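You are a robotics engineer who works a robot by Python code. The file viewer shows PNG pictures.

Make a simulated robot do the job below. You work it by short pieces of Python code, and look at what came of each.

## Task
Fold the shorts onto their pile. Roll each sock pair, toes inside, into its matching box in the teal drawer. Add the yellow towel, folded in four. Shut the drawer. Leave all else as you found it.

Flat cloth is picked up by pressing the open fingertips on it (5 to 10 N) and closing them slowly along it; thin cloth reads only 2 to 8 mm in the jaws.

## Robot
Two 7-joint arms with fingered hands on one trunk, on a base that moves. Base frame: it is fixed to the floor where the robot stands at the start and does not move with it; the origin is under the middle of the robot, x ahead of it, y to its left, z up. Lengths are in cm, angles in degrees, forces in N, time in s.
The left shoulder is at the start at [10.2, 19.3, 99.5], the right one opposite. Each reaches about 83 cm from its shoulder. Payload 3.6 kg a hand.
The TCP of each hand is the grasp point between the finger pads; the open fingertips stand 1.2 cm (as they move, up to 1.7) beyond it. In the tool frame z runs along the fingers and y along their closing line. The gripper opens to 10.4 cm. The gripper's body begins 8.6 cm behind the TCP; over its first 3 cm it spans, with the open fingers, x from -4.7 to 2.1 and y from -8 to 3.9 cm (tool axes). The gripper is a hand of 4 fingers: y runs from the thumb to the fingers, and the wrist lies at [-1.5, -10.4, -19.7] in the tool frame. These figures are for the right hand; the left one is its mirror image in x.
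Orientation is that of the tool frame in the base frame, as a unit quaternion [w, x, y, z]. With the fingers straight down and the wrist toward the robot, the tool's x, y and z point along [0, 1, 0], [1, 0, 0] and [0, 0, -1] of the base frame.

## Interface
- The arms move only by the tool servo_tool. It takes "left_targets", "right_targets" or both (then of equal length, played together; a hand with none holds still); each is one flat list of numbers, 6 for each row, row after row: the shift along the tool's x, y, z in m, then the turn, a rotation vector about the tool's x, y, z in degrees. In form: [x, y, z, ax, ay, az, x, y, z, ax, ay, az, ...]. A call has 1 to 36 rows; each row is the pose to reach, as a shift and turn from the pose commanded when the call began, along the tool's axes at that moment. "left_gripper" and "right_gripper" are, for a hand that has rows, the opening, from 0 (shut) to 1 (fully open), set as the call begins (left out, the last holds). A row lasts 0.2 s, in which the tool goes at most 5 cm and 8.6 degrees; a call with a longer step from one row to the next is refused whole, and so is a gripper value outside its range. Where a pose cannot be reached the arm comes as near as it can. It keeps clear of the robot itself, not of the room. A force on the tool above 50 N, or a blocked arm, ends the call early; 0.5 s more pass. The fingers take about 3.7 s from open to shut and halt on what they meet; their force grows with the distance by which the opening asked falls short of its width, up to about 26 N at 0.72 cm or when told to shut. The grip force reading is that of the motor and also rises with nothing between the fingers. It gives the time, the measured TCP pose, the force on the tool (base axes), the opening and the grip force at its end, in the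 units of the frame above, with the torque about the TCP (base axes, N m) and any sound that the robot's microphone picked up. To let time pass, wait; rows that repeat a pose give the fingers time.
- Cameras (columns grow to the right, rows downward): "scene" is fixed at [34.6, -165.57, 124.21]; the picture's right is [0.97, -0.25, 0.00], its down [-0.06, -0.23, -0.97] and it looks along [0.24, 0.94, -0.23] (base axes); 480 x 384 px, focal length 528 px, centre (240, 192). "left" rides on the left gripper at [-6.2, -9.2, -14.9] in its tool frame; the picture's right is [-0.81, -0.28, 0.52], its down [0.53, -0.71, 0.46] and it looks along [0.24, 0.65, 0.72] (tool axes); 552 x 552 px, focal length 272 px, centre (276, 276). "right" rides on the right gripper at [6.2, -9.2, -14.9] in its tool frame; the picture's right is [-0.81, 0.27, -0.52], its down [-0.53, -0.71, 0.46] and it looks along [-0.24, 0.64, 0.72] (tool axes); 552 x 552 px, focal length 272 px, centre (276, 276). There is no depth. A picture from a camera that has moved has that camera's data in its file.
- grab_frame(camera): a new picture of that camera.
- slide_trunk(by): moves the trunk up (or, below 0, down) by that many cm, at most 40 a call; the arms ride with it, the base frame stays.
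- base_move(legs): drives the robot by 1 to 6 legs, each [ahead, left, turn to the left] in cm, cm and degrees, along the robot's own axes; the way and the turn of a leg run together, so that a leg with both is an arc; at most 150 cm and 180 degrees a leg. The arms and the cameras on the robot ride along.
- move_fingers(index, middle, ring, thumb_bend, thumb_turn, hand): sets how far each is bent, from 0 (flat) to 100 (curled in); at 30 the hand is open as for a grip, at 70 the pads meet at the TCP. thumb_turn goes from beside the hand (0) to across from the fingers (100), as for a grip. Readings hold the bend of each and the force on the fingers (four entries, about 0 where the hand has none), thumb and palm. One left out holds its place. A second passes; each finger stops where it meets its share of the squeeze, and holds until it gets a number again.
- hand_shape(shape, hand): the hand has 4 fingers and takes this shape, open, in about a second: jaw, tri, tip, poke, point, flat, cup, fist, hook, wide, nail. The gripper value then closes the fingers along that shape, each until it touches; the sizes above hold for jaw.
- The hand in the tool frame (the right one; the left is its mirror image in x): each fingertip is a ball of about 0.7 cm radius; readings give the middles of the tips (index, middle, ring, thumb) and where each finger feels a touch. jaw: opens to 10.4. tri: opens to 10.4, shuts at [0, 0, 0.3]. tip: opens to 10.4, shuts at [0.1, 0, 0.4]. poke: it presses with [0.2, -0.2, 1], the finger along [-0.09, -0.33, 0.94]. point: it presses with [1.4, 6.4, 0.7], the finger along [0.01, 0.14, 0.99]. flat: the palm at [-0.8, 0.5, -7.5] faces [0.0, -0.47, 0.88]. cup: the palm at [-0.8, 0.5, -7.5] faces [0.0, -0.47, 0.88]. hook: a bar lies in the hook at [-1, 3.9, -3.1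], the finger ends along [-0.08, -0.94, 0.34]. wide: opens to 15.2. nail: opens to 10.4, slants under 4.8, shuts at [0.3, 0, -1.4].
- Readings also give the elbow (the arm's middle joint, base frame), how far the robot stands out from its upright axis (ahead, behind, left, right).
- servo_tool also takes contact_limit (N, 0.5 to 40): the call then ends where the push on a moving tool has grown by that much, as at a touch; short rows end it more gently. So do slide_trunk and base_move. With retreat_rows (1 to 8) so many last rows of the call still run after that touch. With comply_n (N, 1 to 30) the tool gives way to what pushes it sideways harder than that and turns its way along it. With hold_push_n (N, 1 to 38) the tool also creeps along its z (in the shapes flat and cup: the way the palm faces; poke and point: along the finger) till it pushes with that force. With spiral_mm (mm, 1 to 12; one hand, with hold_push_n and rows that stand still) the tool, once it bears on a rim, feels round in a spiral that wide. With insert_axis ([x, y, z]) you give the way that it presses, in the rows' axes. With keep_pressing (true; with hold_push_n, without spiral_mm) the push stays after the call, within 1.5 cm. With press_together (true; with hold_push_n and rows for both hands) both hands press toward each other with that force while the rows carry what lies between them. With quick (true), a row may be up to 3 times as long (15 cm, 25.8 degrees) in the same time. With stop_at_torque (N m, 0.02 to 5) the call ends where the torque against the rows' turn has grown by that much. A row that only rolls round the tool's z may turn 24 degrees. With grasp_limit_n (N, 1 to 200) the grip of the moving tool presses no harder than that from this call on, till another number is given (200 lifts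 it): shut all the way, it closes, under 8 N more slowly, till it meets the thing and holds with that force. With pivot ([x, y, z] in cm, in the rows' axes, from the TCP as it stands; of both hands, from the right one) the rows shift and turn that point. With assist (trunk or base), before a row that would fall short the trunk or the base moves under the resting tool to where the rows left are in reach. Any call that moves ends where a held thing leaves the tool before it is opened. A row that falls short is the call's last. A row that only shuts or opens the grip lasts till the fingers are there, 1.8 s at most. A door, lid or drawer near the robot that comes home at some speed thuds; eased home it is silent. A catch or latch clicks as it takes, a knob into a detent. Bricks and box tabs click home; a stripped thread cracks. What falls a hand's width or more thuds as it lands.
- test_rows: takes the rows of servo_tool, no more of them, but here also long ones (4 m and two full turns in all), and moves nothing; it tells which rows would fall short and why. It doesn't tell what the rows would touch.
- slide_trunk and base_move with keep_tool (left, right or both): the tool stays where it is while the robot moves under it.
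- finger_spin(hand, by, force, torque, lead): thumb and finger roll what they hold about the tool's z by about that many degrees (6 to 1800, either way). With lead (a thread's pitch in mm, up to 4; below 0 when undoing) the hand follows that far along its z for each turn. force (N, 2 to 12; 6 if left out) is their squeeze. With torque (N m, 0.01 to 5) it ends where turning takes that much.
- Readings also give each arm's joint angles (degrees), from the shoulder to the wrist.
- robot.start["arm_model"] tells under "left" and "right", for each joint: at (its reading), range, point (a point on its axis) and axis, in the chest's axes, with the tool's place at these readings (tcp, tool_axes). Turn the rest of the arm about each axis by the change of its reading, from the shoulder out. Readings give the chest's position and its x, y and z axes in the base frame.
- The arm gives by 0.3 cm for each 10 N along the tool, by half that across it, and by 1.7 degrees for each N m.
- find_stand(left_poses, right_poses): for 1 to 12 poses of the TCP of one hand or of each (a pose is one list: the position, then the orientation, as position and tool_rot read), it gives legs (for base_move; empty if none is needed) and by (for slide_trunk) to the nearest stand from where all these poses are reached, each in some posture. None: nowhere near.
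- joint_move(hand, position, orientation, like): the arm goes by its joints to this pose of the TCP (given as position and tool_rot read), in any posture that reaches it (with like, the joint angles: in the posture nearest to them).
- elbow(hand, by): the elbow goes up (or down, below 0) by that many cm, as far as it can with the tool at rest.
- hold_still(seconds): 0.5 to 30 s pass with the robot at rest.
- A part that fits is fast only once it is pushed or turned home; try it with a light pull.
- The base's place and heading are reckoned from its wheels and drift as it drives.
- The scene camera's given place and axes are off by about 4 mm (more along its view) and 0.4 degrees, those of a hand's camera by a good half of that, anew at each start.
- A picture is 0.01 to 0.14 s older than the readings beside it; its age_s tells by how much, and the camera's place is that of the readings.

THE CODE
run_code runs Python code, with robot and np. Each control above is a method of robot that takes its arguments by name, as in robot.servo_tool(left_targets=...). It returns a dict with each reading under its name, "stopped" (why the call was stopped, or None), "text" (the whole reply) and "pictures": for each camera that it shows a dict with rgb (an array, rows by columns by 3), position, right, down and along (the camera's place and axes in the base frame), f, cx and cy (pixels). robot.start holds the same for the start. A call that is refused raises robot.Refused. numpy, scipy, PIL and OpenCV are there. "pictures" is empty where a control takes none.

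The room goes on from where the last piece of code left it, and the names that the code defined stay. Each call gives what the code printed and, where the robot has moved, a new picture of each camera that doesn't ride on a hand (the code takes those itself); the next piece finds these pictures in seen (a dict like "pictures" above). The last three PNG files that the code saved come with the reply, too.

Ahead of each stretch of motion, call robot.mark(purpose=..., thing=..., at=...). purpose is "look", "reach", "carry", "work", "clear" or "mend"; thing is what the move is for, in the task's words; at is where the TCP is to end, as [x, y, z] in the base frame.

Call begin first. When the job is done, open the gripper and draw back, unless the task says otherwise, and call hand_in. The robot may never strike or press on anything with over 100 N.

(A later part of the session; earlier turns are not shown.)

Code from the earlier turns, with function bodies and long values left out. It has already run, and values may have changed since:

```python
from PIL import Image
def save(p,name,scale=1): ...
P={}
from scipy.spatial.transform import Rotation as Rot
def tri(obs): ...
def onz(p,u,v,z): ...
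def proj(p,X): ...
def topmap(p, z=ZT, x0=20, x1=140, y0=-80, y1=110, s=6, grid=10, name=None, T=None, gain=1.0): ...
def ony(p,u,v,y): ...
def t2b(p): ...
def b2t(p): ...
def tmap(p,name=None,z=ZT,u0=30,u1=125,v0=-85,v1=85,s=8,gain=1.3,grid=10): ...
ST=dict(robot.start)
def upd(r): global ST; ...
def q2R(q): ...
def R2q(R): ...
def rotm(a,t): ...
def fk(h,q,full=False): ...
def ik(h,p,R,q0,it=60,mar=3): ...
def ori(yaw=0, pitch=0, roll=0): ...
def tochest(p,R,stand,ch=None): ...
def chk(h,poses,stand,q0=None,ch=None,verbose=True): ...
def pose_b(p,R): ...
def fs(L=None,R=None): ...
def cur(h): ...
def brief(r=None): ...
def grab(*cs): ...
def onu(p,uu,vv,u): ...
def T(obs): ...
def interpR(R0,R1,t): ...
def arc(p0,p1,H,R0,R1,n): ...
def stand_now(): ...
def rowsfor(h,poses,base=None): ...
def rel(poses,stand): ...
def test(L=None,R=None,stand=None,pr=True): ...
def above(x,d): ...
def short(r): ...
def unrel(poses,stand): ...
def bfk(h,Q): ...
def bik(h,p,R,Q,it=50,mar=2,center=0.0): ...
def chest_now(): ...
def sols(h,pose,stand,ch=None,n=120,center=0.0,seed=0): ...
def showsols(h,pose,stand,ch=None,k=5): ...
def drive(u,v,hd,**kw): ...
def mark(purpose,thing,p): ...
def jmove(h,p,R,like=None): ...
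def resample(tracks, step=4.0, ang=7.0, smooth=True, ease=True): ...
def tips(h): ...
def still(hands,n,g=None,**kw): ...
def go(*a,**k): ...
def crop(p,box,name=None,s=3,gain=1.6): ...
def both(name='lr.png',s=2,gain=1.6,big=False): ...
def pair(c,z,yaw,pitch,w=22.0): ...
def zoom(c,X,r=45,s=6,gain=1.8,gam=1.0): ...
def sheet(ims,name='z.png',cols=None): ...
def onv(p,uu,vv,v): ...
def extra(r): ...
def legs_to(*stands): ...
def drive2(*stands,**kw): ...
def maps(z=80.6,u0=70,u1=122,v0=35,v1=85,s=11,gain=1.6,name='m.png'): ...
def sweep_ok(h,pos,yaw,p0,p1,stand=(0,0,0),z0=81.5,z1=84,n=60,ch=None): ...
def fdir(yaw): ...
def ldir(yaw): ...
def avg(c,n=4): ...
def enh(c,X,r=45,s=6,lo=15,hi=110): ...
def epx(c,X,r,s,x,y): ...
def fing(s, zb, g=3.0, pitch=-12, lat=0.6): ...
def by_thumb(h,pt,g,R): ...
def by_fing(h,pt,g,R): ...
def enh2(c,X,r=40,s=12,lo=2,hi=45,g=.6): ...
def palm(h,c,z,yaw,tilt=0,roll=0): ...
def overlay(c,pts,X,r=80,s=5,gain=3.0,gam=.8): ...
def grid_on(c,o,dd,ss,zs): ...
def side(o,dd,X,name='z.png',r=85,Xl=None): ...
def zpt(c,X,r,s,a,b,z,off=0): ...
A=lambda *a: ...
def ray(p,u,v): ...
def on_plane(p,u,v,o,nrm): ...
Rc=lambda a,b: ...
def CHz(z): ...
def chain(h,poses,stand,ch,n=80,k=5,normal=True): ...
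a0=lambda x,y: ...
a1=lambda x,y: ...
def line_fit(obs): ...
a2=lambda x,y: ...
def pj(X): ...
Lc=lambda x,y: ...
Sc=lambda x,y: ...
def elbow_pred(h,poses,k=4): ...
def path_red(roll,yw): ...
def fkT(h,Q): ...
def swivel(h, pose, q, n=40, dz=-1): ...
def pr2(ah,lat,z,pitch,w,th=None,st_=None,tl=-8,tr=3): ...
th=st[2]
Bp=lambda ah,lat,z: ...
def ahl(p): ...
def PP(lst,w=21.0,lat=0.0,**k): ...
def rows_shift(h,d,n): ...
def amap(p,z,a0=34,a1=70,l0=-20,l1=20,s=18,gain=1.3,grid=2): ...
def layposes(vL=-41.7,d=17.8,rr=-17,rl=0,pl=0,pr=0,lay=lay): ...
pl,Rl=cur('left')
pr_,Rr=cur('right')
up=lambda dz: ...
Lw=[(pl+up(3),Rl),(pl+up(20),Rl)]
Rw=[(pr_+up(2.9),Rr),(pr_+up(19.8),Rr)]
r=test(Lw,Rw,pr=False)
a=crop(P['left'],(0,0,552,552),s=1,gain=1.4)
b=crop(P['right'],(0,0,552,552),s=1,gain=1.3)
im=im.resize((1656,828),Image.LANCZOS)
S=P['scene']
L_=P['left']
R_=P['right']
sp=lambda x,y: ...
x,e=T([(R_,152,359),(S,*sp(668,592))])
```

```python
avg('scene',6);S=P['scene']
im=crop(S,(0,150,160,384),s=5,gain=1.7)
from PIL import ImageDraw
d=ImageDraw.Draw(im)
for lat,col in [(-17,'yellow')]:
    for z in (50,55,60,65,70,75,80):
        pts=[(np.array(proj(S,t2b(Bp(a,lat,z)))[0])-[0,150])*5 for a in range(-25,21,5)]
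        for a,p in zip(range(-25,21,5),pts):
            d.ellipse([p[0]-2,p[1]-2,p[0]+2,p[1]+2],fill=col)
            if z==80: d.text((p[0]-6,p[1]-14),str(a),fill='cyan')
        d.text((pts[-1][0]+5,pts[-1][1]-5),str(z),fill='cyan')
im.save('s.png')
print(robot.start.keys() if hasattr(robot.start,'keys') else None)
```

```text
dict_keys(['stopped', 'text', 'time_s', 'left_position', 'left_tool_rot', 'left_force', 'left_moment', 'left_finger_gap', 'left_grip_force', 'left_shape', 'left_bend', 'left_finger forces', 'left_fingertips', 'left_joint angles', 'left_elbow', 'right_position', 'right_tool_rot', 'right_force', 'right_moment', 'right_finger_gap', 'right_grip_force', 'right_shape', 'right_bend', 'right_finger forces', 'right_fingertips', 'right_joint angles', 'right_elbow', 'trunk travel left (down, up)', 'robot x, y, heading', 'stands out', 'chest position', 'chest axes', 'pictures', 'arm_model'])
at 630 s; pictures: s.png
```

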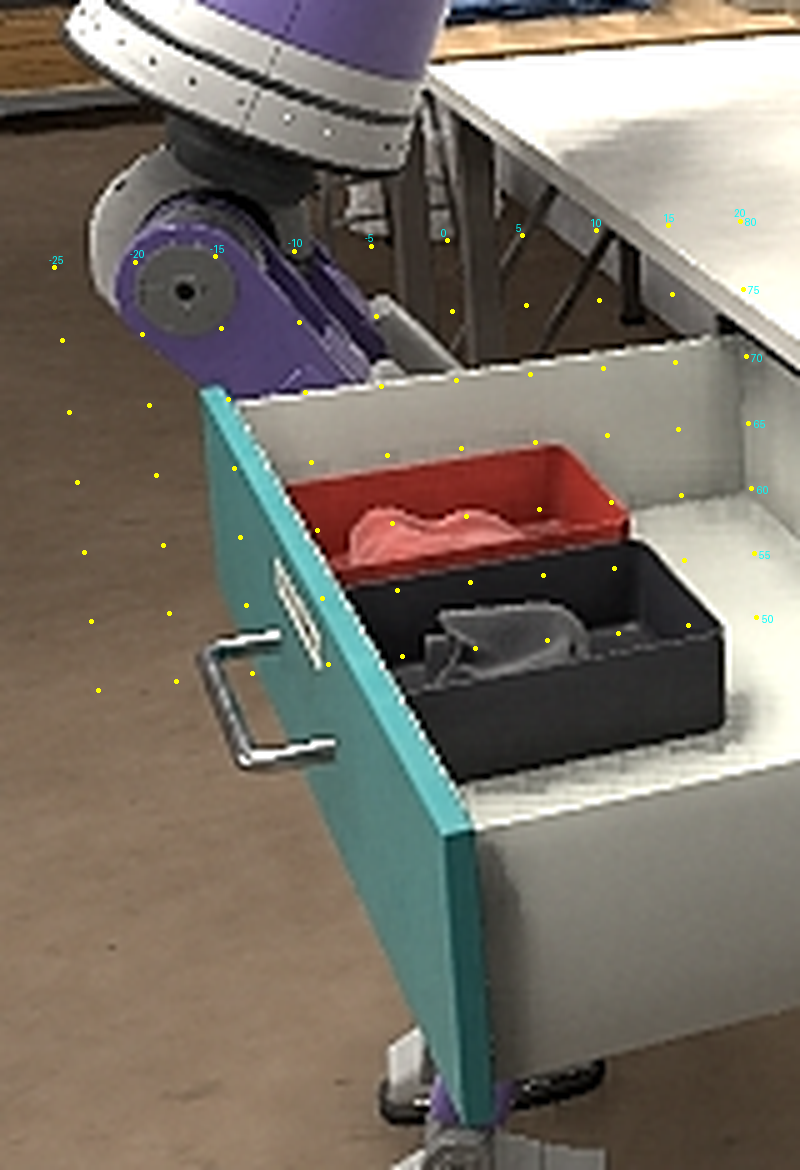

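```python
def laypath(vL=-41.9,d=17.8,du=0):
    seq=[(36,88,-5,2),(41,76.3,-15,7),(35.5,73.1,-15,5),(26.7,65.3,-10,-2)]
    L=[(A(u+du,vL,z),ori(-90-89,pl_,0)) for u,z,pl_,pr__ in seq];R=[(A(u+du,vL-d,z),ori(-90+89,pr__,-16)) for u,z,pl_,pr__ in seq];return L,R
def clr(s):
    best=99
    for a,l in [(7,x) for x in np.r_[-18:-5:1.,6:19:1.]]+[(x,y) for x in np.arange(-29,7,2.) for y in (-18,18)]:
        p=A(s[0],s[1],0)+fdir(s[2])*a+ldir(s[2])*l
        dd=np.hypot(max(15.7-p[0],0),max(p[1]-1.6,0));best=min(best,dd)
    return round(best,1)
L,R=laypath()
for stand in [(22,13,-76),(22,13.5,-72),(21,13.5,-70),(20,13,-72),(23,13.5,-70),(24,14,-68)]:
    for cz in (101,105):
        print(stand,clr(stand),cz,'| L',chain('left',L,stand,CHz(cz)),'| R',chain('right',R,stand,CHz(cz)))
def arcpts(s0,s1,n=12):
    a=np.radians(s1[2]-s0[2]);Rz=Rot.from_euler('z',s0[2],degrees=True).as_matrix()[:2,:2]
    dl=Rz.T@np.array([s1[0]-s0[0],s1[1]-s0[1]])
    Mf=lambda a:np.array([[np.sin(a),-(1-np.cos(a))],[1-np.cos(a),np.sin(a)]])/a
    w=np.linalg.solve(Mf(a),dl)
    return [(*(np.array(s0[:2])+Rz@Mf(a*t)@w*t),s0[2]+np.degrees(a*t)) for t in np.linspace(0,1,n+1)[1:]]
s0=stand_now()
print([clr(s) for s in arcpts(s0,(22,13.5,-72))])
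print([clr(s) for s in arcpts(s0,(26,23,-55))+arcpts((26,23,-55),(22,13.5,-72))])
```

```text
(22, 13, -76) 2.5 101 | L 31 [136  23 -87  73 -59  79 127] [115   8 -94  66 -79  61 129] | R 31 [138  16 -96  44 -59  58 122] [114  26 -92  49 -69  44 111]
(22, 13, -76) 2.5 105 | L 28 [126  22 -81  72 -67  79 126] [106   5 -91  58 -82  61 124] | R 9 [125  14 -80  41 105 -60 -59] [101  18 -69  36  96 -50 -78]
(22, 13.5, -72) 2.4 101 | L 23 [133  14 -80  65 -64  83 125] [113   0 -91  57 -80  64 125] | R 38 [128  22 -72  50 -83  66 128] [106  32 -74  53 -84  50 114]
(22, 13.5, -72) 2.4 105 | L 19 [127  14 -83  64 -65  80 122] [107  -4 -92  47 -79  62 118] | R 29 [132  22 -97  47 120 -54 -59] [102  26 -77  42 103 -47 -75]
(21, 13.5, -70) 2.4 101 | L 20 [139  12 -93  62 128 -78 -61] [112  -3 -89  54  98 -66 -58] | R 40 [127  24 -70  52  94 -67 -50] [102  33 -65  56  88 -53 -64]
(21, 13.5, -70) 2.4 105 | L 16 [125  11 -79  61 -68  83 121] [106  -7 -90  44 -81  64 115] | R 32 [132  24 -98  49 119 -53 -57] [102  29 -78  45 103 -46 -73]
(20, 13, -72) 2.5 101 | L 26 [140  18 -94  67 128 -78 -60] [112   3 -89  61  98 -65 -55] | R 36 [132  20 -81  48 -76  62 128] [109  30 -82  54 -80  46 117]
(20, 13, -72) 2.5 105 | L 23 [135  17 -98  66 129 -73 -64] [106   0 -90  52  99 -63 -62] | R 25 [ 133   19 -101   46  122  -52  -58] [103  25 -79  42 103 -45 -73]
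(23, 13.5, -70) 1.7 101 | L 17 [135  10 -84  62 -61  82 124] [114  -6 -93  52 -78  64 123] | R 44 [126  27 -69  55  94 -68 -50] [101  36 -64  57  89 -53 -65]
(23, 13.5, -70) 1.7 105 | L 13 [128  10 -85  61 -63  79 121] [107 -10 -93  42 -78  63 115] | R 38 [130  28 -92  53 113 -55 -56] [100  32 -75  47 101 -47 -74]
(24, 14, -68) 1.4 101 | L 11 [140   4 -95  56 130 -77 -61] [112 -12 -89  44  99 -67 -61] | R 44 [126  32 -69  57  95 -68 -51] [100  40 -63  58  91 -53 -66]
(24, 14, -68) 1.4 105 | L 5 [130   4 -89  55 -59  78 118] [107 -18 -94  29 -74  64 109] | R 42 [115  29 -58  55  86 -69 -54] [ 92  33 -54  48  86 -54 -74]
[np.float64(4.7), np.float64(3.0), np.float64(1.6), np.float64(0.4), np.float64(0.0), np.float64(0.0), np.float64(0.0), np.float64(0.0), np.float64(0.0), np.float64(0.3), np.float64(1.3), np.float64(2.4)]
[np.float64(5.7), np.float64(5.0), np.float64(4.5), np.float64(4.1), np.float64(3.8), np.float64(3.6), np.float64(3.6), np.float64(3.7), np.float64(3.9), np.float64(4.3), np.float64(4.7), np.float64(5.4), np.float64(4.9), np.float64(4.6), np.float64(4.4), np.float64(4.2), np.float64(4.1), np.float64(3.9), np.float64(3.7), np.float64(3.5), np.float64(3.3), np.float64(3.0), np.float64(2.7), np.float64(2.4)]
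at 630 s; pictures: none, as the robot has not moved
```

```python
print([float(clr(s)) for s in arcpts(s0,(25.5,24.5,-55))+arcpts((25.5,24.5,-55),(22,13,-76))])
mark('carry','yellow towel',A(37.2,-45.1,101.3))
r=drive2((25.5,24.5,-55),(22,13,-76))
brief()
for c in ('left','right','scene'): avg(c,4)
a=crop(P['left'],(0,0,552,552),s=1,gain=1.4);b=crop(P['right'],(0,0,552,552),s=1,gain=1.3)
im=Image.new('RGB',(1104,552));im.paste(a,(0,0));im.paste(b,(552,0));im=im.resize((1656,828),Image.LANCZOS);im.save('lr.png')
crop(P['scene'],(0,40,300,384),name='s.png',s=3,gain=1.4)
```

```text
[5.8, 5.3, 4.8, 4.5, 4.4, 4.3, 4.4, 4.7, 5.0, 5.5, 6.1, 6.9, 6.4, 5.9, 5.7, 5.4, 5.2, 4.9, 4.6, 4.2, 3.9, 3.5, 3.0, 2.5]
stand [ 22.   12.3 -76. ] None
t=633.4 stopped=None
 l p=[ 32.7 -28.2 101.4] y=[-0.96 -0.27 -0.  ] z=[ 0.  0. -1.] F=[-0.  -2.7 -0.3] gap=0.00 grip=16.0 ff=[0.1, 0.0, 0.0, 0.1, 0.0, 0.0] q=[119  40 -84 114 104 -60 -18]
 r p=[ 37.6 -45.3 101.3] y=[0.97 0.24 0.04] z=[ 0.1  -0.27 -0.96] F=[-0.2  2.3 -1.2] gap=0.00 grip=15.9 ff=[0.1, 0.1, 0.1, 0.0, 0.0, 0.0] q=[126  28 -98  81 114 -48 -49]
at 634 s; pictures: scene, lr.png, s.png
```

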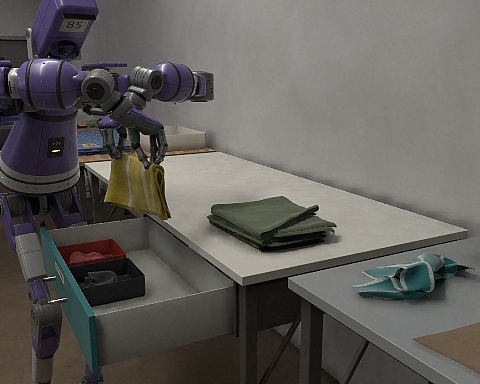

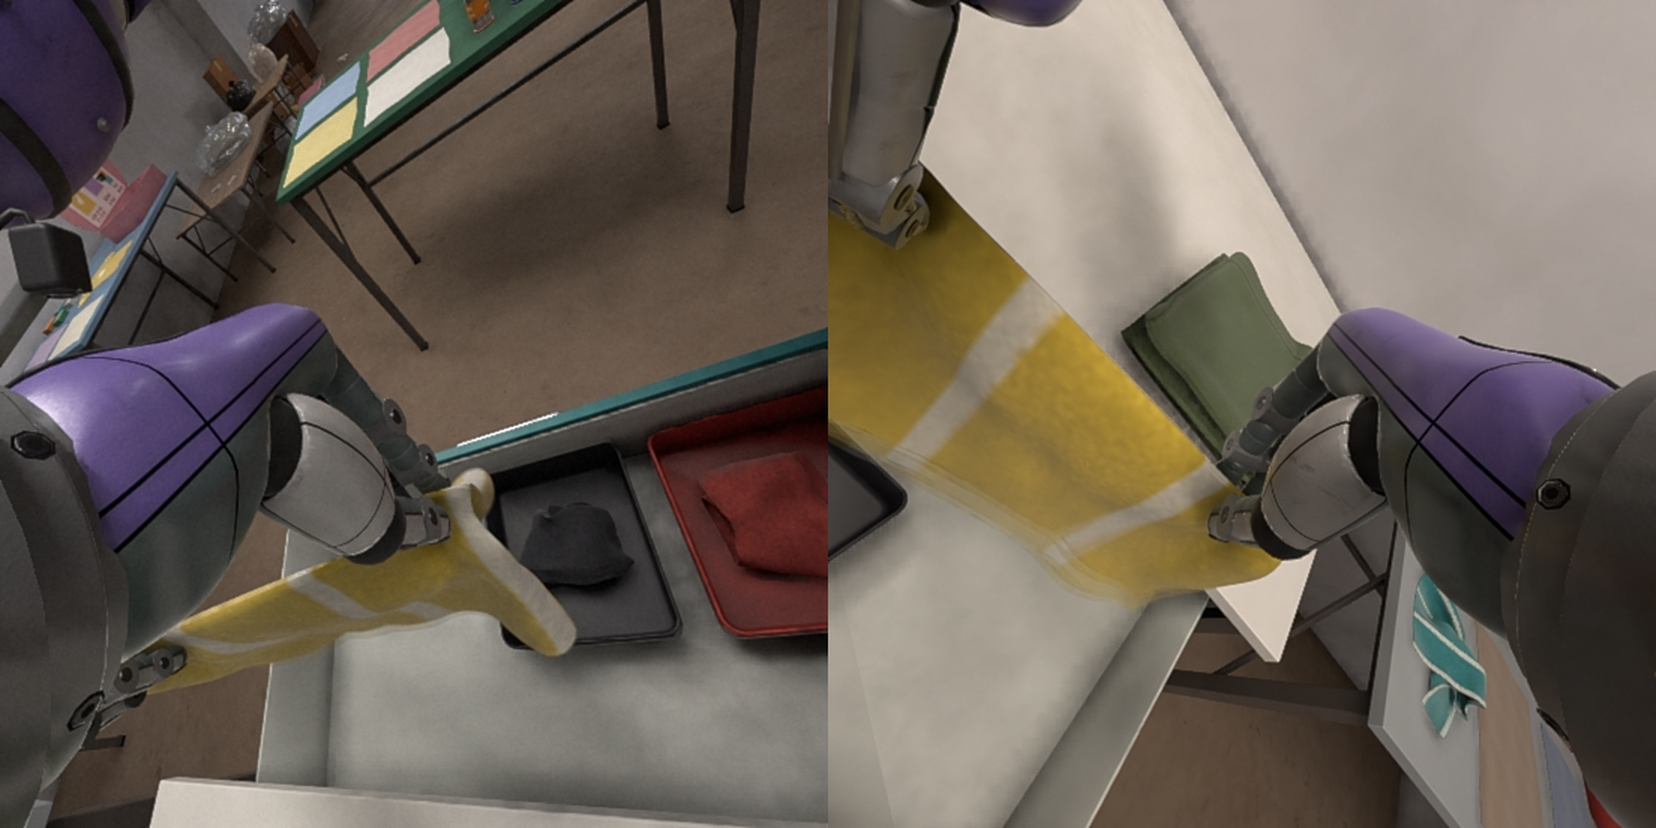

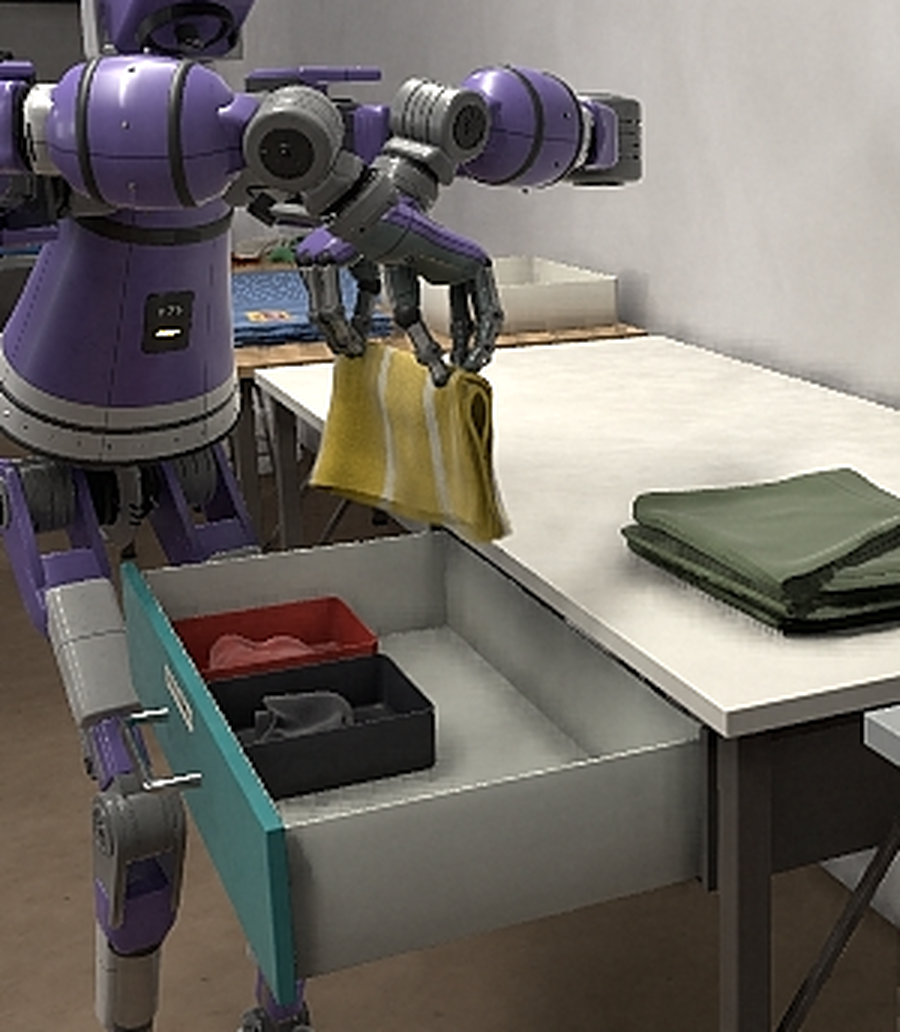

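```python
for c in ('left','right'): avg(c,3)
L_,R_=P['left'],P['right']
f=lambda p,x,y,z:on_plane(p,x/1.5,y/1.5,(0,0,z),(0,0,1)).round(1)
print('table edge',f(L_,161,779,80),f(L_,500,800,80),f(L_,828,819,80),'| R',f(R_,1270-828,661,80),f(R_,1208-828,592,80))
print('side wall top',f(L_,257,780,74),f(L_,270,680,74),f(L_,286,540,74),'| R',f(R_,1205-828,596,74),f(R_,1075-828,828,74))
print('side wall foot',f(L_,327,785,62.7),f(L_,333,660,62.7),'| R',f(R_,1142-828,610,62.7),f(R_,1003-828,828,62.7))
print('front top inner',f(L_,450,462,75),f(L_,828,343,75))
print('grey rim',f(L_,614,444,68.5),f(L_,681,632,68.5),f(L_,510,647,68.5),f(L_,492,500,68.5),'| R',f(R_,906-828,498,68.5),f(R_,0,440,68.5))
a=tmap(L_,z=68.5,u0=8,u1=55,v0=-72,v1=-10,s=12,gain=1.6,grid=5);b=tmap(R_,z=68.5,u0=8,u1=55,v0=-72,v1=-10,s=12,gain=1.3,grid=5)
Image.fromarray(np.hstack([a,b])).save('m.png')
```

```text
table edge [ 46.8 -74.5  80. ] [ 46.8 -35.1  80. ] [ 46.7 -16.9  80. ] | R [ 46.5 -73.   80. ] [ 46.2 -61.4  80. ]
side wall top [ 47.5 -66.2  74. ] [ 38.2 -66.   74. ] [ 21.  -66.3  74. ] | R [ 49.3 -65.5  74. ] [ 27.6 -65.   74. ]
side wall foot [ 49.7 -65.7  62.7] [ 36.  -65.8  62.7] | R [ 47.7 -65.5  62.7] [ 25.3 -65.7  62.7]
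front top inner [ 17.2 -38.3  75. ] [17.  -1.5 75. ]
grey rim [ 17.7 -20.3  68.5] [ 37.  -20.5  68.5] [ 36.9 -36.7  68.5] [ 20.6 -36.   68.5] | R [ 37.1 -36.9  68.5] [ 36.3 -29.8  68.5]
at 637 s; pictures: m.png
```

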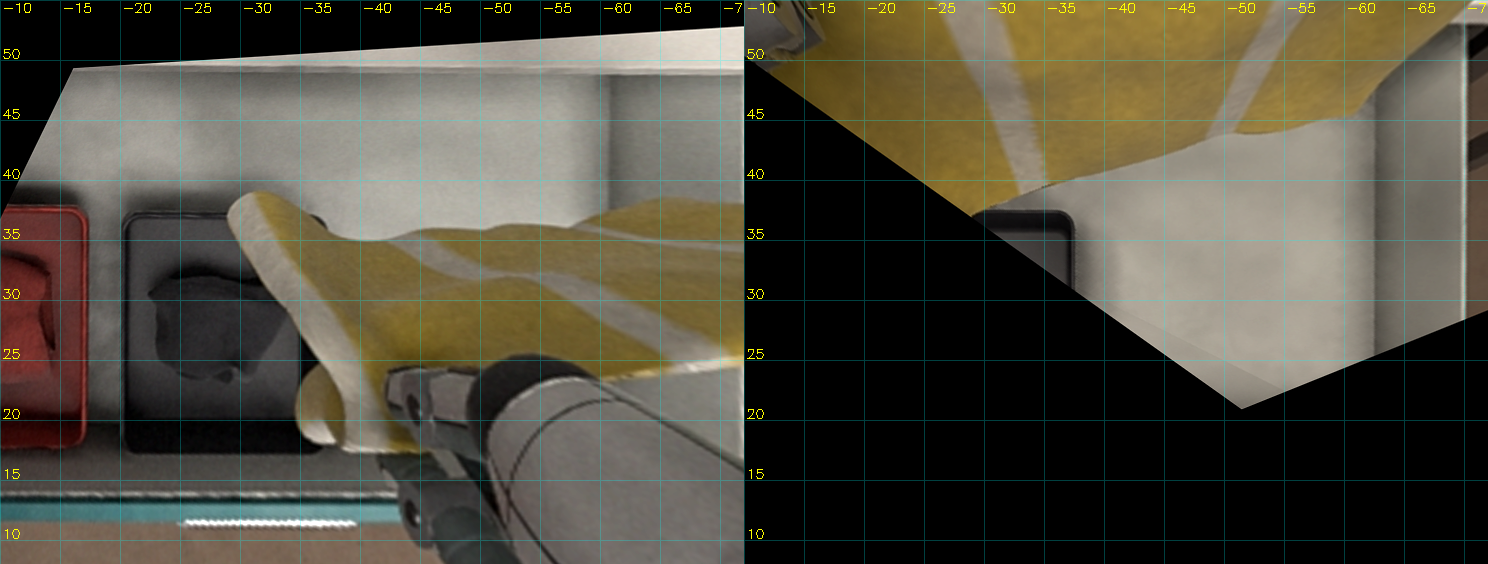

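```python
mark('carry','yellow towel',A(37.6,-45.3,84.8))
r=upd(robot.slide_trunk(by=-16.5));extra(r);brief()
print(b2t(ST['left_elbow']),b2t(ST['right_elbow']),chest_now()[0],ST['trunk travel left (down, up)'])
pl,Rl=cur('left');pr_,Rr=cur('right');D=np.linalg.norm(pl-pr_);print(D)
def LP(seq,vL=-41.4,d=None):
    d=d or D-0.12
    return [(A(u,vL,z),ori(-90-89,a,0)) for u,z,a,b in seq],[(A(u,vL-d,z),ori(-90+89,b,-16)) for u,z,a,b in seq]
seq=[(35.5,83.5,-6,3),(38.5,78.5,-12,6),(40.8,76.2,-15,7),(35.5,73.1,-15,5),(31,69.6,-13,2),(26.7,65.6,-10,-2)]
L,R=LP(seq)
r=test(L,R,pr=False);print(r['text'][:600])
print(elbow_pred('left',L));print(elbow_pred('right',R))
avg('scene',3);crop(P['scene'],(0,40,300,384),name='s.png',s=3,gain=1.4)
```

```text
t=639.2 stopped=None
 l p=[ 32.7 -28.3  85. ] y=[-0.96 -0.27 -0.  ] z=[ 0. -0. -1.] F=[-0.1 -2.3 -0.2] gap=0.00 grip=16.3 ff=[0.1, 0.0, 0.1, 0.0, 0.0, 0.0] q=[102  34 -54 121  88 -82 -10]
 r p=[ 37.7 -45.3  84.9] y=[0.97 0.24 0.04] z=[ 0.1  -0.27 -0.96] F=[-0.1  2.1 -1.2] gap=0.00 grip=15.6 ff=[0.0, 0.1, 0.1, 0.1, 0.1, 0.0] q=[106  25 -54  90  80 -74 -40]
[ 64.70847492 -12.74296956  91.5       ] [  2.24258416 -31.57943661  92.6       ] [  8.19526823   0.20971086 102.7       ] [-24.2, 29.4]
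17.733431703987808
every row is in reach
left fingertips at the last pose, as now bent (base frame): [[35.4, -33.2, 65.0], [35.9, -35.1, 65.1], [36.2, -36.5, 65.4], [37.0, -33.5, 65.3]]
right fingertips at the last pose, as now bent (base frame): [[40.0, -50.5, 64.9], [40.3, -52.2, 65.3], [40.2, -53.7, 66.3], [38.2, -51.6, 65.2]]
[ 35.5 -41.4  83.5] elb [ 58. -19.  95.] wr [ 44. -43. 104.] [112  18 -59  77  93 -91 -48] [0.]
[ 38.5 -41.4  78.5] elb [ 59. -18.  93.] wr [ 45. -43. 100.] [109  20 -63  77  88 -90 -51] [0.]
[ 40.8 -41.4  76.2] elb [ 59. -18.  93.] wr [ 46. -43.  98.] [108  22 -65  77  86 -90 -53] [0.]
[ 35.5 -41.4  73.1] elb [ 56. -19.  91.] wr [ 41. -43.  95.] [106  16 -67  75  82 -85 -50] [0.]
[ 31.  -41.4  69.6] elb [ 54. -19.  89.] wr [ 37. -43.  91.] [102  11 -69  72  80 -80 -49] [0.]
[ 26.7 -41.4  65.6] elb [ 50. -19.  87.] wr [ 34. -43.  87.] [ 98   5 -70  66  78 -74 -51] [0.]
None
[ 35.5       -59.0134317  83.5      ] elb [  7. -33.  95.] wr [ 24. -55. 102.] [112  17 -53  55  78 -69 -53] [0.]
[ 38.5       -59.0134317  78.5      ] elb [  9. -32.  93.] wr [ 26. -55.  97.] [108  13 -53  49  79 -62 -58] [0.]
[ 40.8       -59.0134317  76.2      ] elb [ 11. -32.  93.] wr [ 28. -55.  94.] [107   8 -52  43  79 -59 -62] [0.]
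[ 35.5       -59.0134317  73.1      ] elb [  7. -31.  90.] wr [ 23. -55.  92.] [102  16 -52  51  79 -59 -62] [0.]
[ 31.        -59.0134317  69.6      ] elb [  4. -31.  89.] wr [ 20. -55.  89.] [ 99  21 -53  54  78 -59 -64] [0.]
[ 26.7       -59.0134317  65.6      ] elb [  2. -30.  88.] wr [ 17. -55.  85.] [ 96  24 -54  53  77 -58 -66] [0.]
None
at 640 s; pictures: scene, s.png
```

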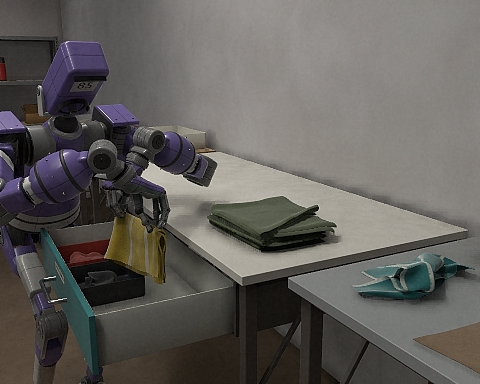

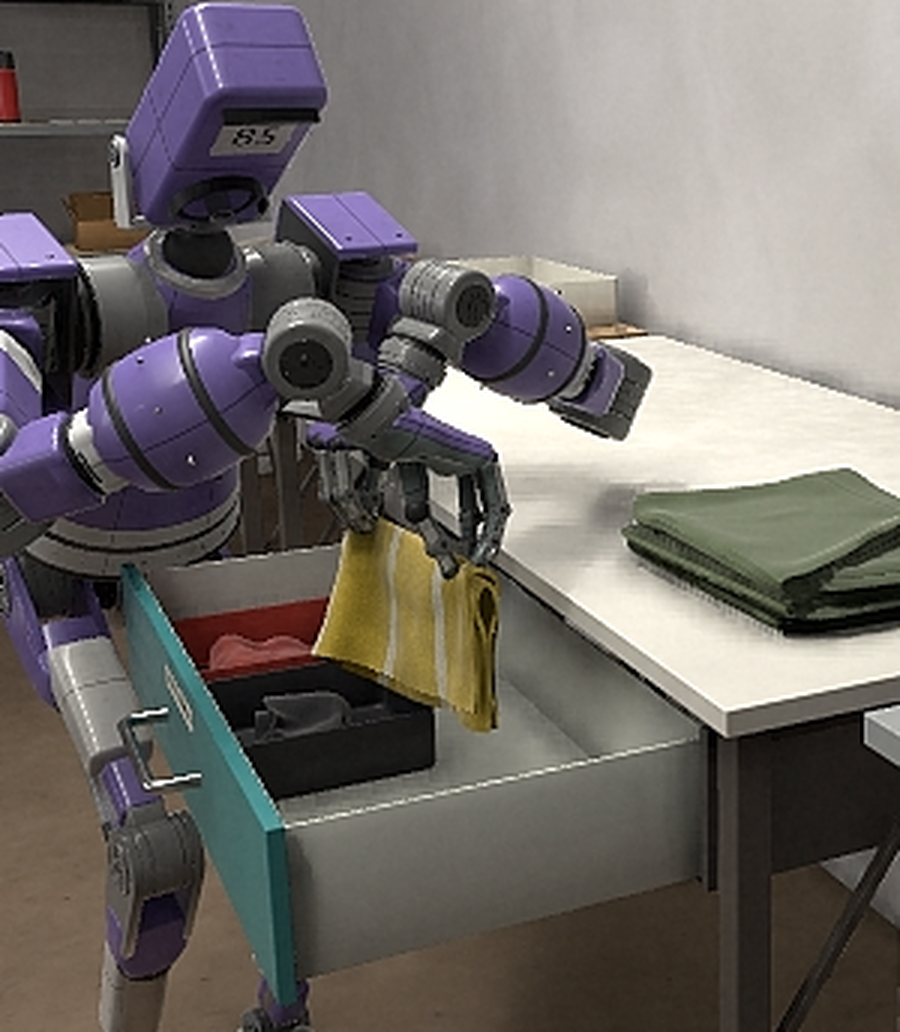

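```python
mark('carry','yellow towel',cur('left')[0])
r=upd(robot.elbow(hand='left',by=13));extra(r);brief()
print(b2t(ST['left_elbow']),b2t(ST['right_elbow']))
r=test(L,R,pr=False);print(r['text'][:100])
elbow_pred('left',L)
```

```text
t=641.1 stopped=None
 l p=[ 32.7 -28.3  84.8] y=[-0.96 -0.27 -0.  ] z=[ 0. -0. -1.] F=[-0.4 -2.2 -0.2] gap=0.00 grip=16.1 ff=[0.0, 0.0, 0.1, 0.0, 0.0, 0.1] q=[135  42 -92 120 104 -53 -14]
 r p=[ 37.7 -45.3  84.8] y=[0.97 0.24 0.04] z=[ 0.1  -0.26 -0.96] F=[-0.2  2.  -1. ] gap=0.00 grip=16.2 ff=[0.0, 0.1, 0.1, 0.0, 0.1, 0.0] q=[106  25 -54  90  80 -74 -40]
[ 67.65483843 -11.59451753 104.6       ] [  2.24258416 -31.57943661  92.6       ]
every row is in reach
left fingertips at the last pose, as now bent (base frame): [[35.3, -33.3, 65.
[ 35.5 -41.4  83.5] elb [ 60. -19. 103.] wr [ 44. -43. 104.] [130  23 -90  77 117 -72 -53] [0.]
[ 38.5 -41.4  78.5] elb [ 60. -19. 102.] wr [ 45. -43. 100.] [128  24 -94  77 112 -71 -54] [0.]
[ 40.8 -41.4  76.2] elb [ 61. -18. 101.] wr [ 46. -43.  98.] [127  25 -96  77 110 -71 -56] [0.]
[ 35.5 -41.4  73.1] elb [ 58. -20. 100.] wr [ 41. -43.  95.] [124  18 -98  75 107 -66 -51] [0.]
[ 31.  -41.4  69.6] elb [ 55. -21.  97.] wr [ 37. -43.  91.] [120  12 -99  72 105 -61 -50] [0.]
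[ 26.7 -41.4  65.6] elb [ 52. -22.  94.] wr [ 34. -43.  87.] [115   7 -99  66 104 -57 -51] [0.]
at 641 s; pictures: scene
```

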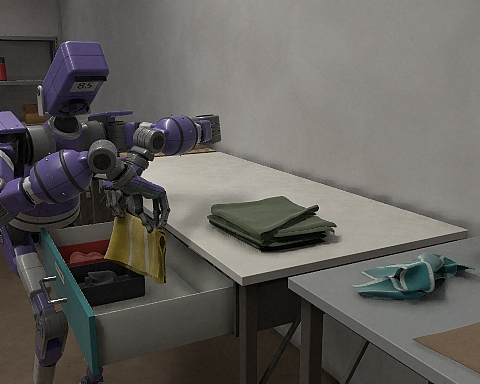

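```python
seq=[(35.5,83.5,-6,3),(38.5,78.7,-12,6),(40.6,76.5,-15,7)]
L,R=LP(seq)
mark('carry','yellow towel',R[-1][0])
go(L=L,R=R,step=1.6)
print(b2t(ST['left_elbow']),b2t(ST['right_elbow']))
import time;time.sleep(0.6)
for c in ('left','right','scene'): avg(c,4)
a=crop(P['left'],(0,0,552,552),s=1,gain=1.6);b=crop(P['right'],(0,0,552,552),s=1,gain=1.4)
im=Image.new('RGB',(1104,552));im.paste(a,(0,0));im.paste(b,(552,0));im=im.resize((1656,828),Image.LANCZOS);im.save('lr.png')
crop(P['scene'],(70,130,270,330),name='s.png',s=5,gain=1.4)
```

```text
t=644.6 stopped=None
 l p=[ 40.6 -41.3  76.4] y=[-0.97 -0.01 -0.25] z=[ 0.25  0.01 -0.97] F=[-1.6 -2.5 -0.3] gap=0.00 grip=16.1 ff=[0.1, 0.0, 0.0, 0.0, 0.0, 0.1] q=[126  24 -95  76 109 -72 -56]
 r p=[ 40.6 -59.   76.5] y=[0.99 0.01 0.11] z=[ 0.11 -0.28 -0.95] F=[ 0.5  2.5 -0.8] gap=0.00 grip=15.9 ff=[0.0, 0.0, 0.1, 0.1, 0.1, 0.0] q=[107   8 -51  42  78 -60 -62]
[ 60.62196826 -18.24573825 100.8       ] [ 11.45648444 -31.30733084  92.8       ]
at 645 s; pictures: scene, lr.png, s.png
```

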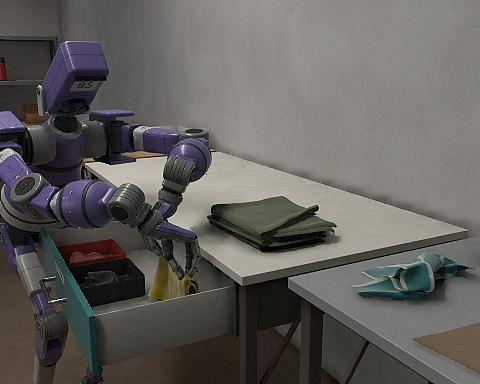

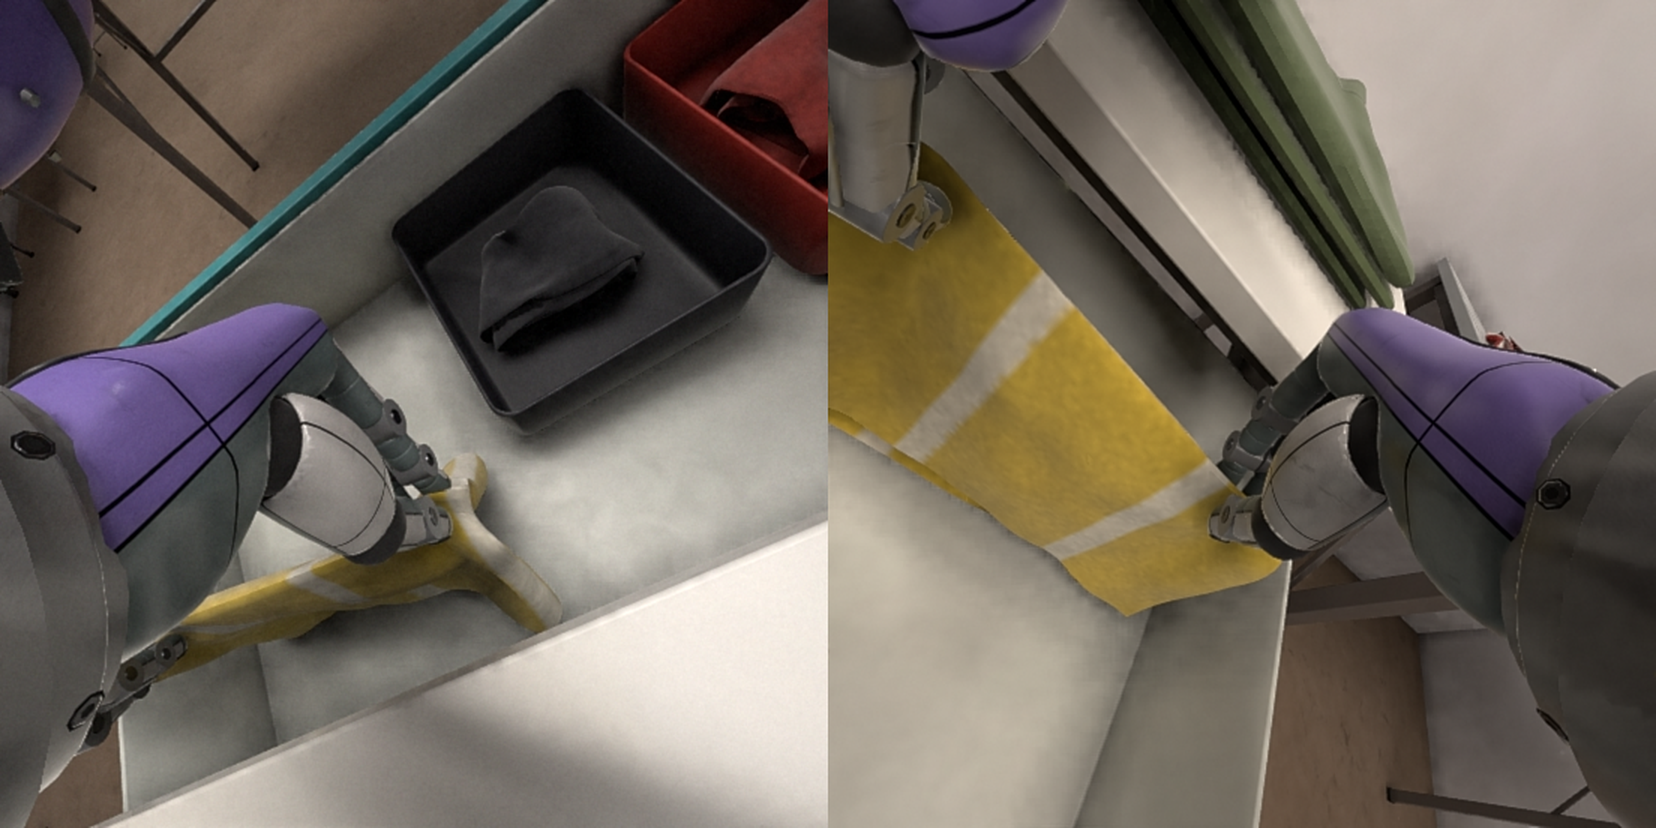

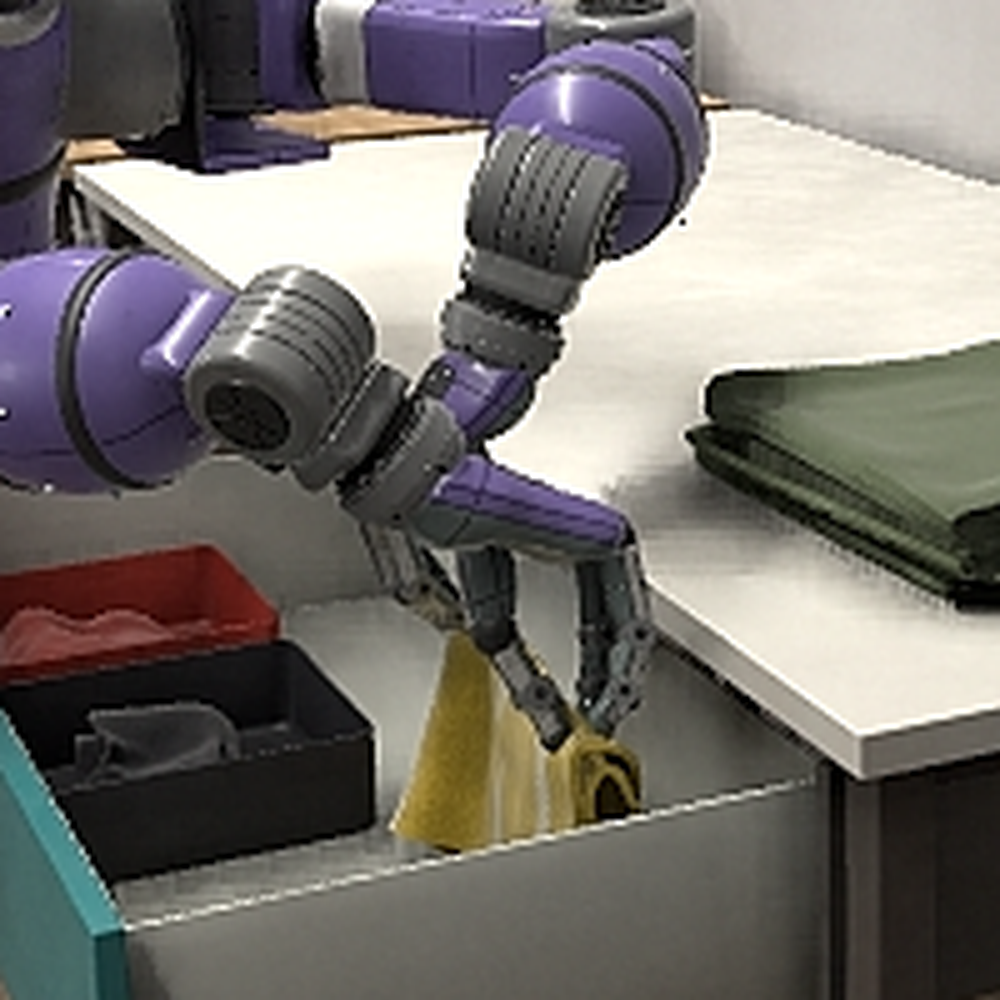

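```python
print([on_plane(P['left'],312,304,(0,0,z),(0,0,1)).round(1) for z in (63,64,65)],[on_plane(P['right'],200,410,(0,0,z),(0,0,1)).round(1) for z in (63,64,65)])
seq=[(40.0,75.3,-15,7),(37.6,74.3,-15,6),(34.8,72.8,-15,5)]
L,R=LP(seq)
mark('work','yellow towel',A(26.7,-59,65.5))
go(L=L,R=R,step=1.2)
print(b2t(ST['left_elbow']),b2t(ST['right_elbow']))
for c in ('left','right','scene'): avg(c,4)
a=crop(P['left'],(60,180,460,520),s=2,gain=1.6);b=crop(P['right'],(0,120,400,460),s=2,gain=1.4)
sheet([a,b],'lr.png')
crop(P['scene'],(90,210,230,320),name='s.png',s=7,gain=1.4)
```

```text
[array([ 36. , -41.3,  63. ]), array([ 36.3, -41.1,  64. ]), array([ 36.6, -40.9,  65. ])] [array([ 38.7, -64.1,  63. ]), array([ 38.3, -63.5,  64. ]), array([ 37.9, -62.9,  65. ])]
t=646.8 stopped=None
 l p=[ 34.8 -41.4  72.8] y=[-0.96 -0.02 -0.26] z=[ 0.26  0.   -0.96] F=[-1.  -2.3 -0.1] gap=0.00 grip=16.5 ff=[0.0, 0.1, 0.0, 0.0, 0.0, 0.0] q=[123  17 -97  75 105 -66 -50]
 r p=[ 34.8 -59.1  72.8] y=[1.   0.01 0.09] z=[ 0.09 -0.28 -0.96] F=[ 0.8  2.4 -0.8] gap=0.00 grip=15.9 ff=[0.1, 0.0, 0.1, 0.0, 0.0, 0.0] q=[101  16 -50  50  78 -60 -64]
[ 57.07792129 -20.17698941  99.1       ] [  6.84266666 -30.82495601  89.9       ]
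at 647 s; pictures: scene, lr.png, s.png
```

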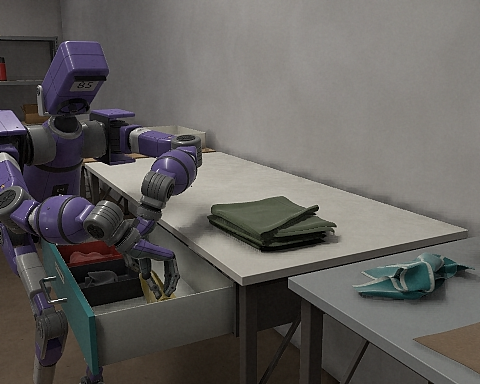

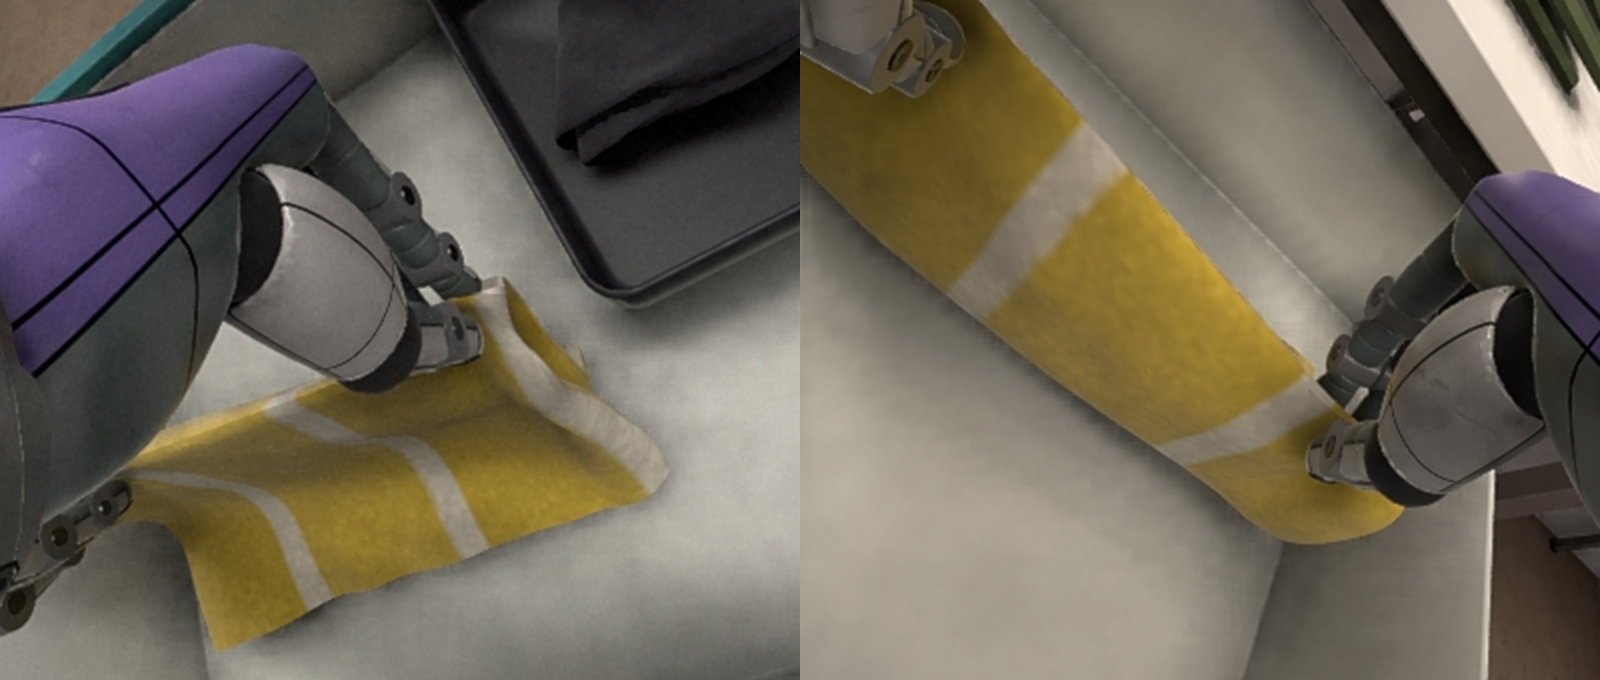

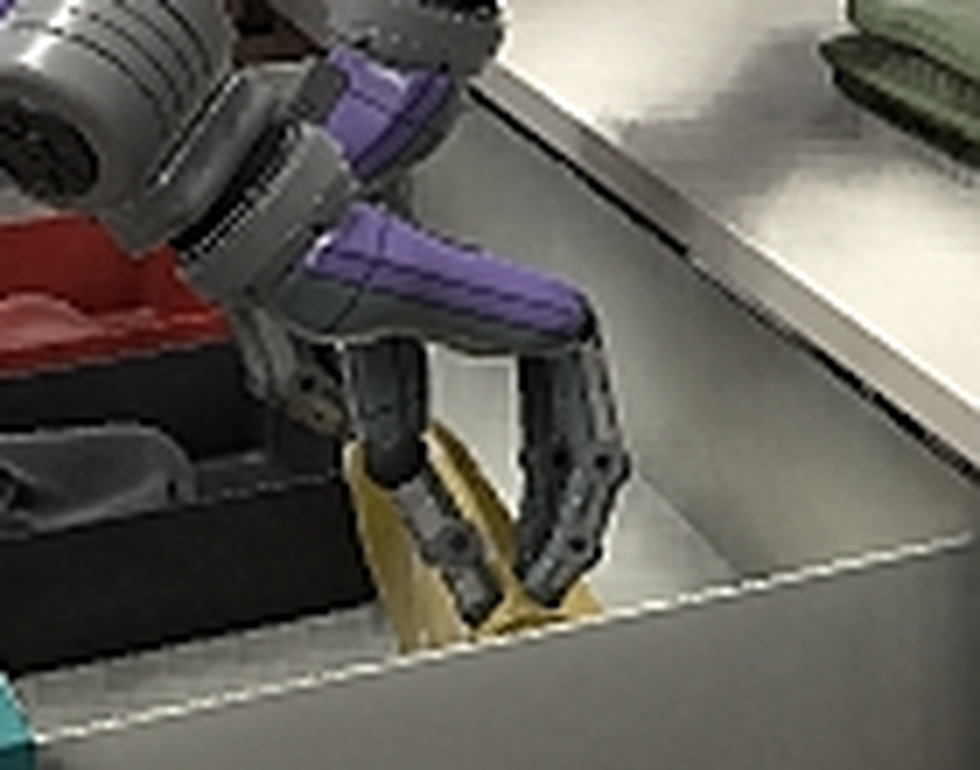

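```python
avg('left',8)
crop(P['left'],(280,305,400,440),name='z.png',s=8,gain=1.6)
for px in [(345,352),(352,372),(393,415),(168,504)]:
    print(px,[on_plane(P['left'],*px,(0,0,z),(0,0,1)).round(1) for z in (63,64,65)])
```

```text
(345, 352) [array([ 37., -40.,  63.]), array([ 37.1, -39.8,  64. ]), array([ 37.2, -39.7,  65. ])]
(352, 372) [array([ 38.9, -40.3,  63. ]), array([ 38.9, -40.1,  64. ]), array([ 38.9, -39.9,  65. ])]
(393, 415) [array([ 43.2, -38.9,  63. ]), array([ 43. , -38.8,  64. ]), array([ 42.9, -38.7,  65. ])]
(168, 504) [array([ 42.7, -64.8,  63. ]), array([ 42.6, -63.7,  64. ]), array([ 42.4, -62.6,  65. ])]
at 647 s; pictures: z.png
```

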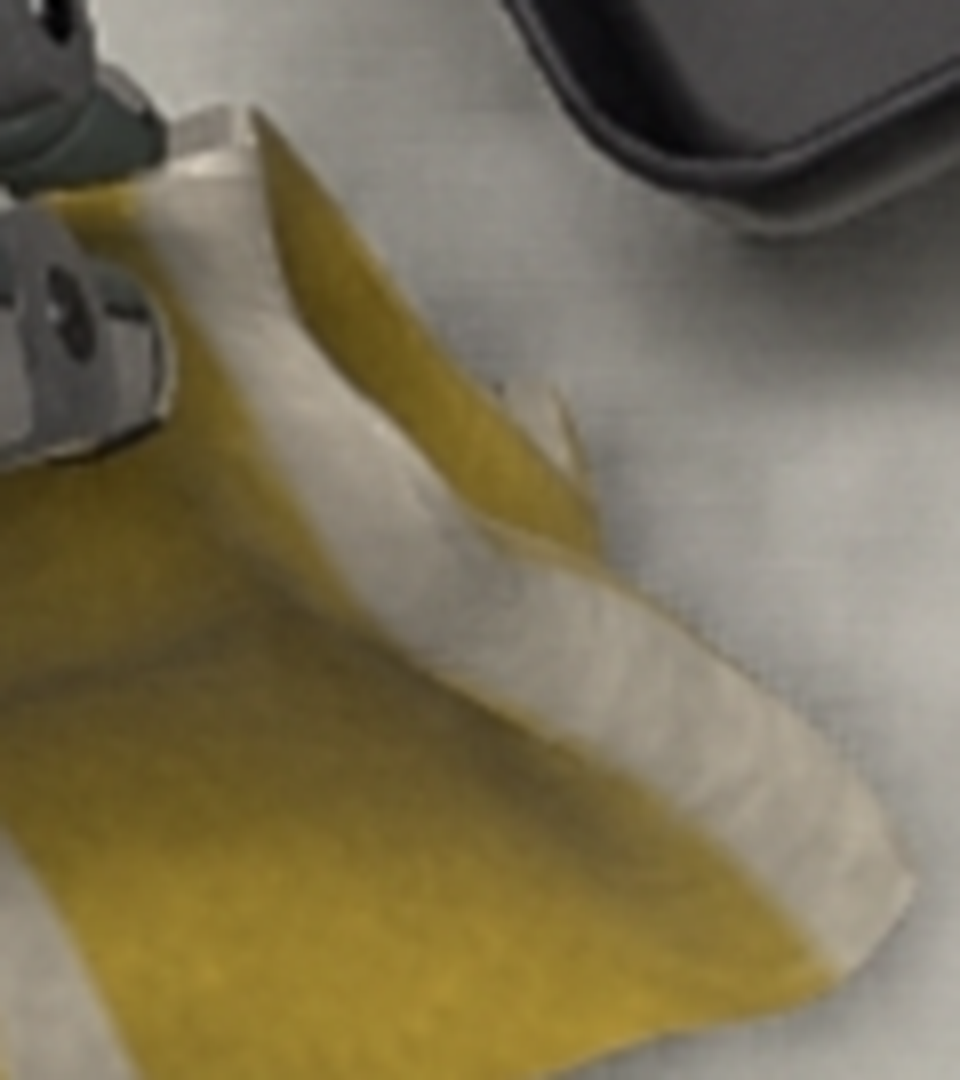

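```python
avg('right',8)
for px in [(20,225),(80,272),(185,345),(230,383)]:
    print(px,on_plane(P['right'],*px,(0,0,63),(0,0,1)).round(1))
print(b2t(np.array(P['right']['position'])),b2t(np.array(P['left']['position'])))
crop(P['right'],(0,190,320,420),name='z.png',s=4,gain=1.6)
crop(P['left'],(100,380,300,530),name='z2.png',s=6,gain=1.7)
```

```text
(20, 225) [ 35.7 -44.   63. ]
(80, 272) [ 35.4 -48.4  63. ]
(185, 345) [ 35.3 -58.2  63. ]
(230, 383) [ 34.7 -64.   63. ]
[ 24.42026303 -49.16789759  84.47      ] [ 39.58535318 -35.26384995  89.65      ]
at 647 s; pictures: z.png, z2.png
```

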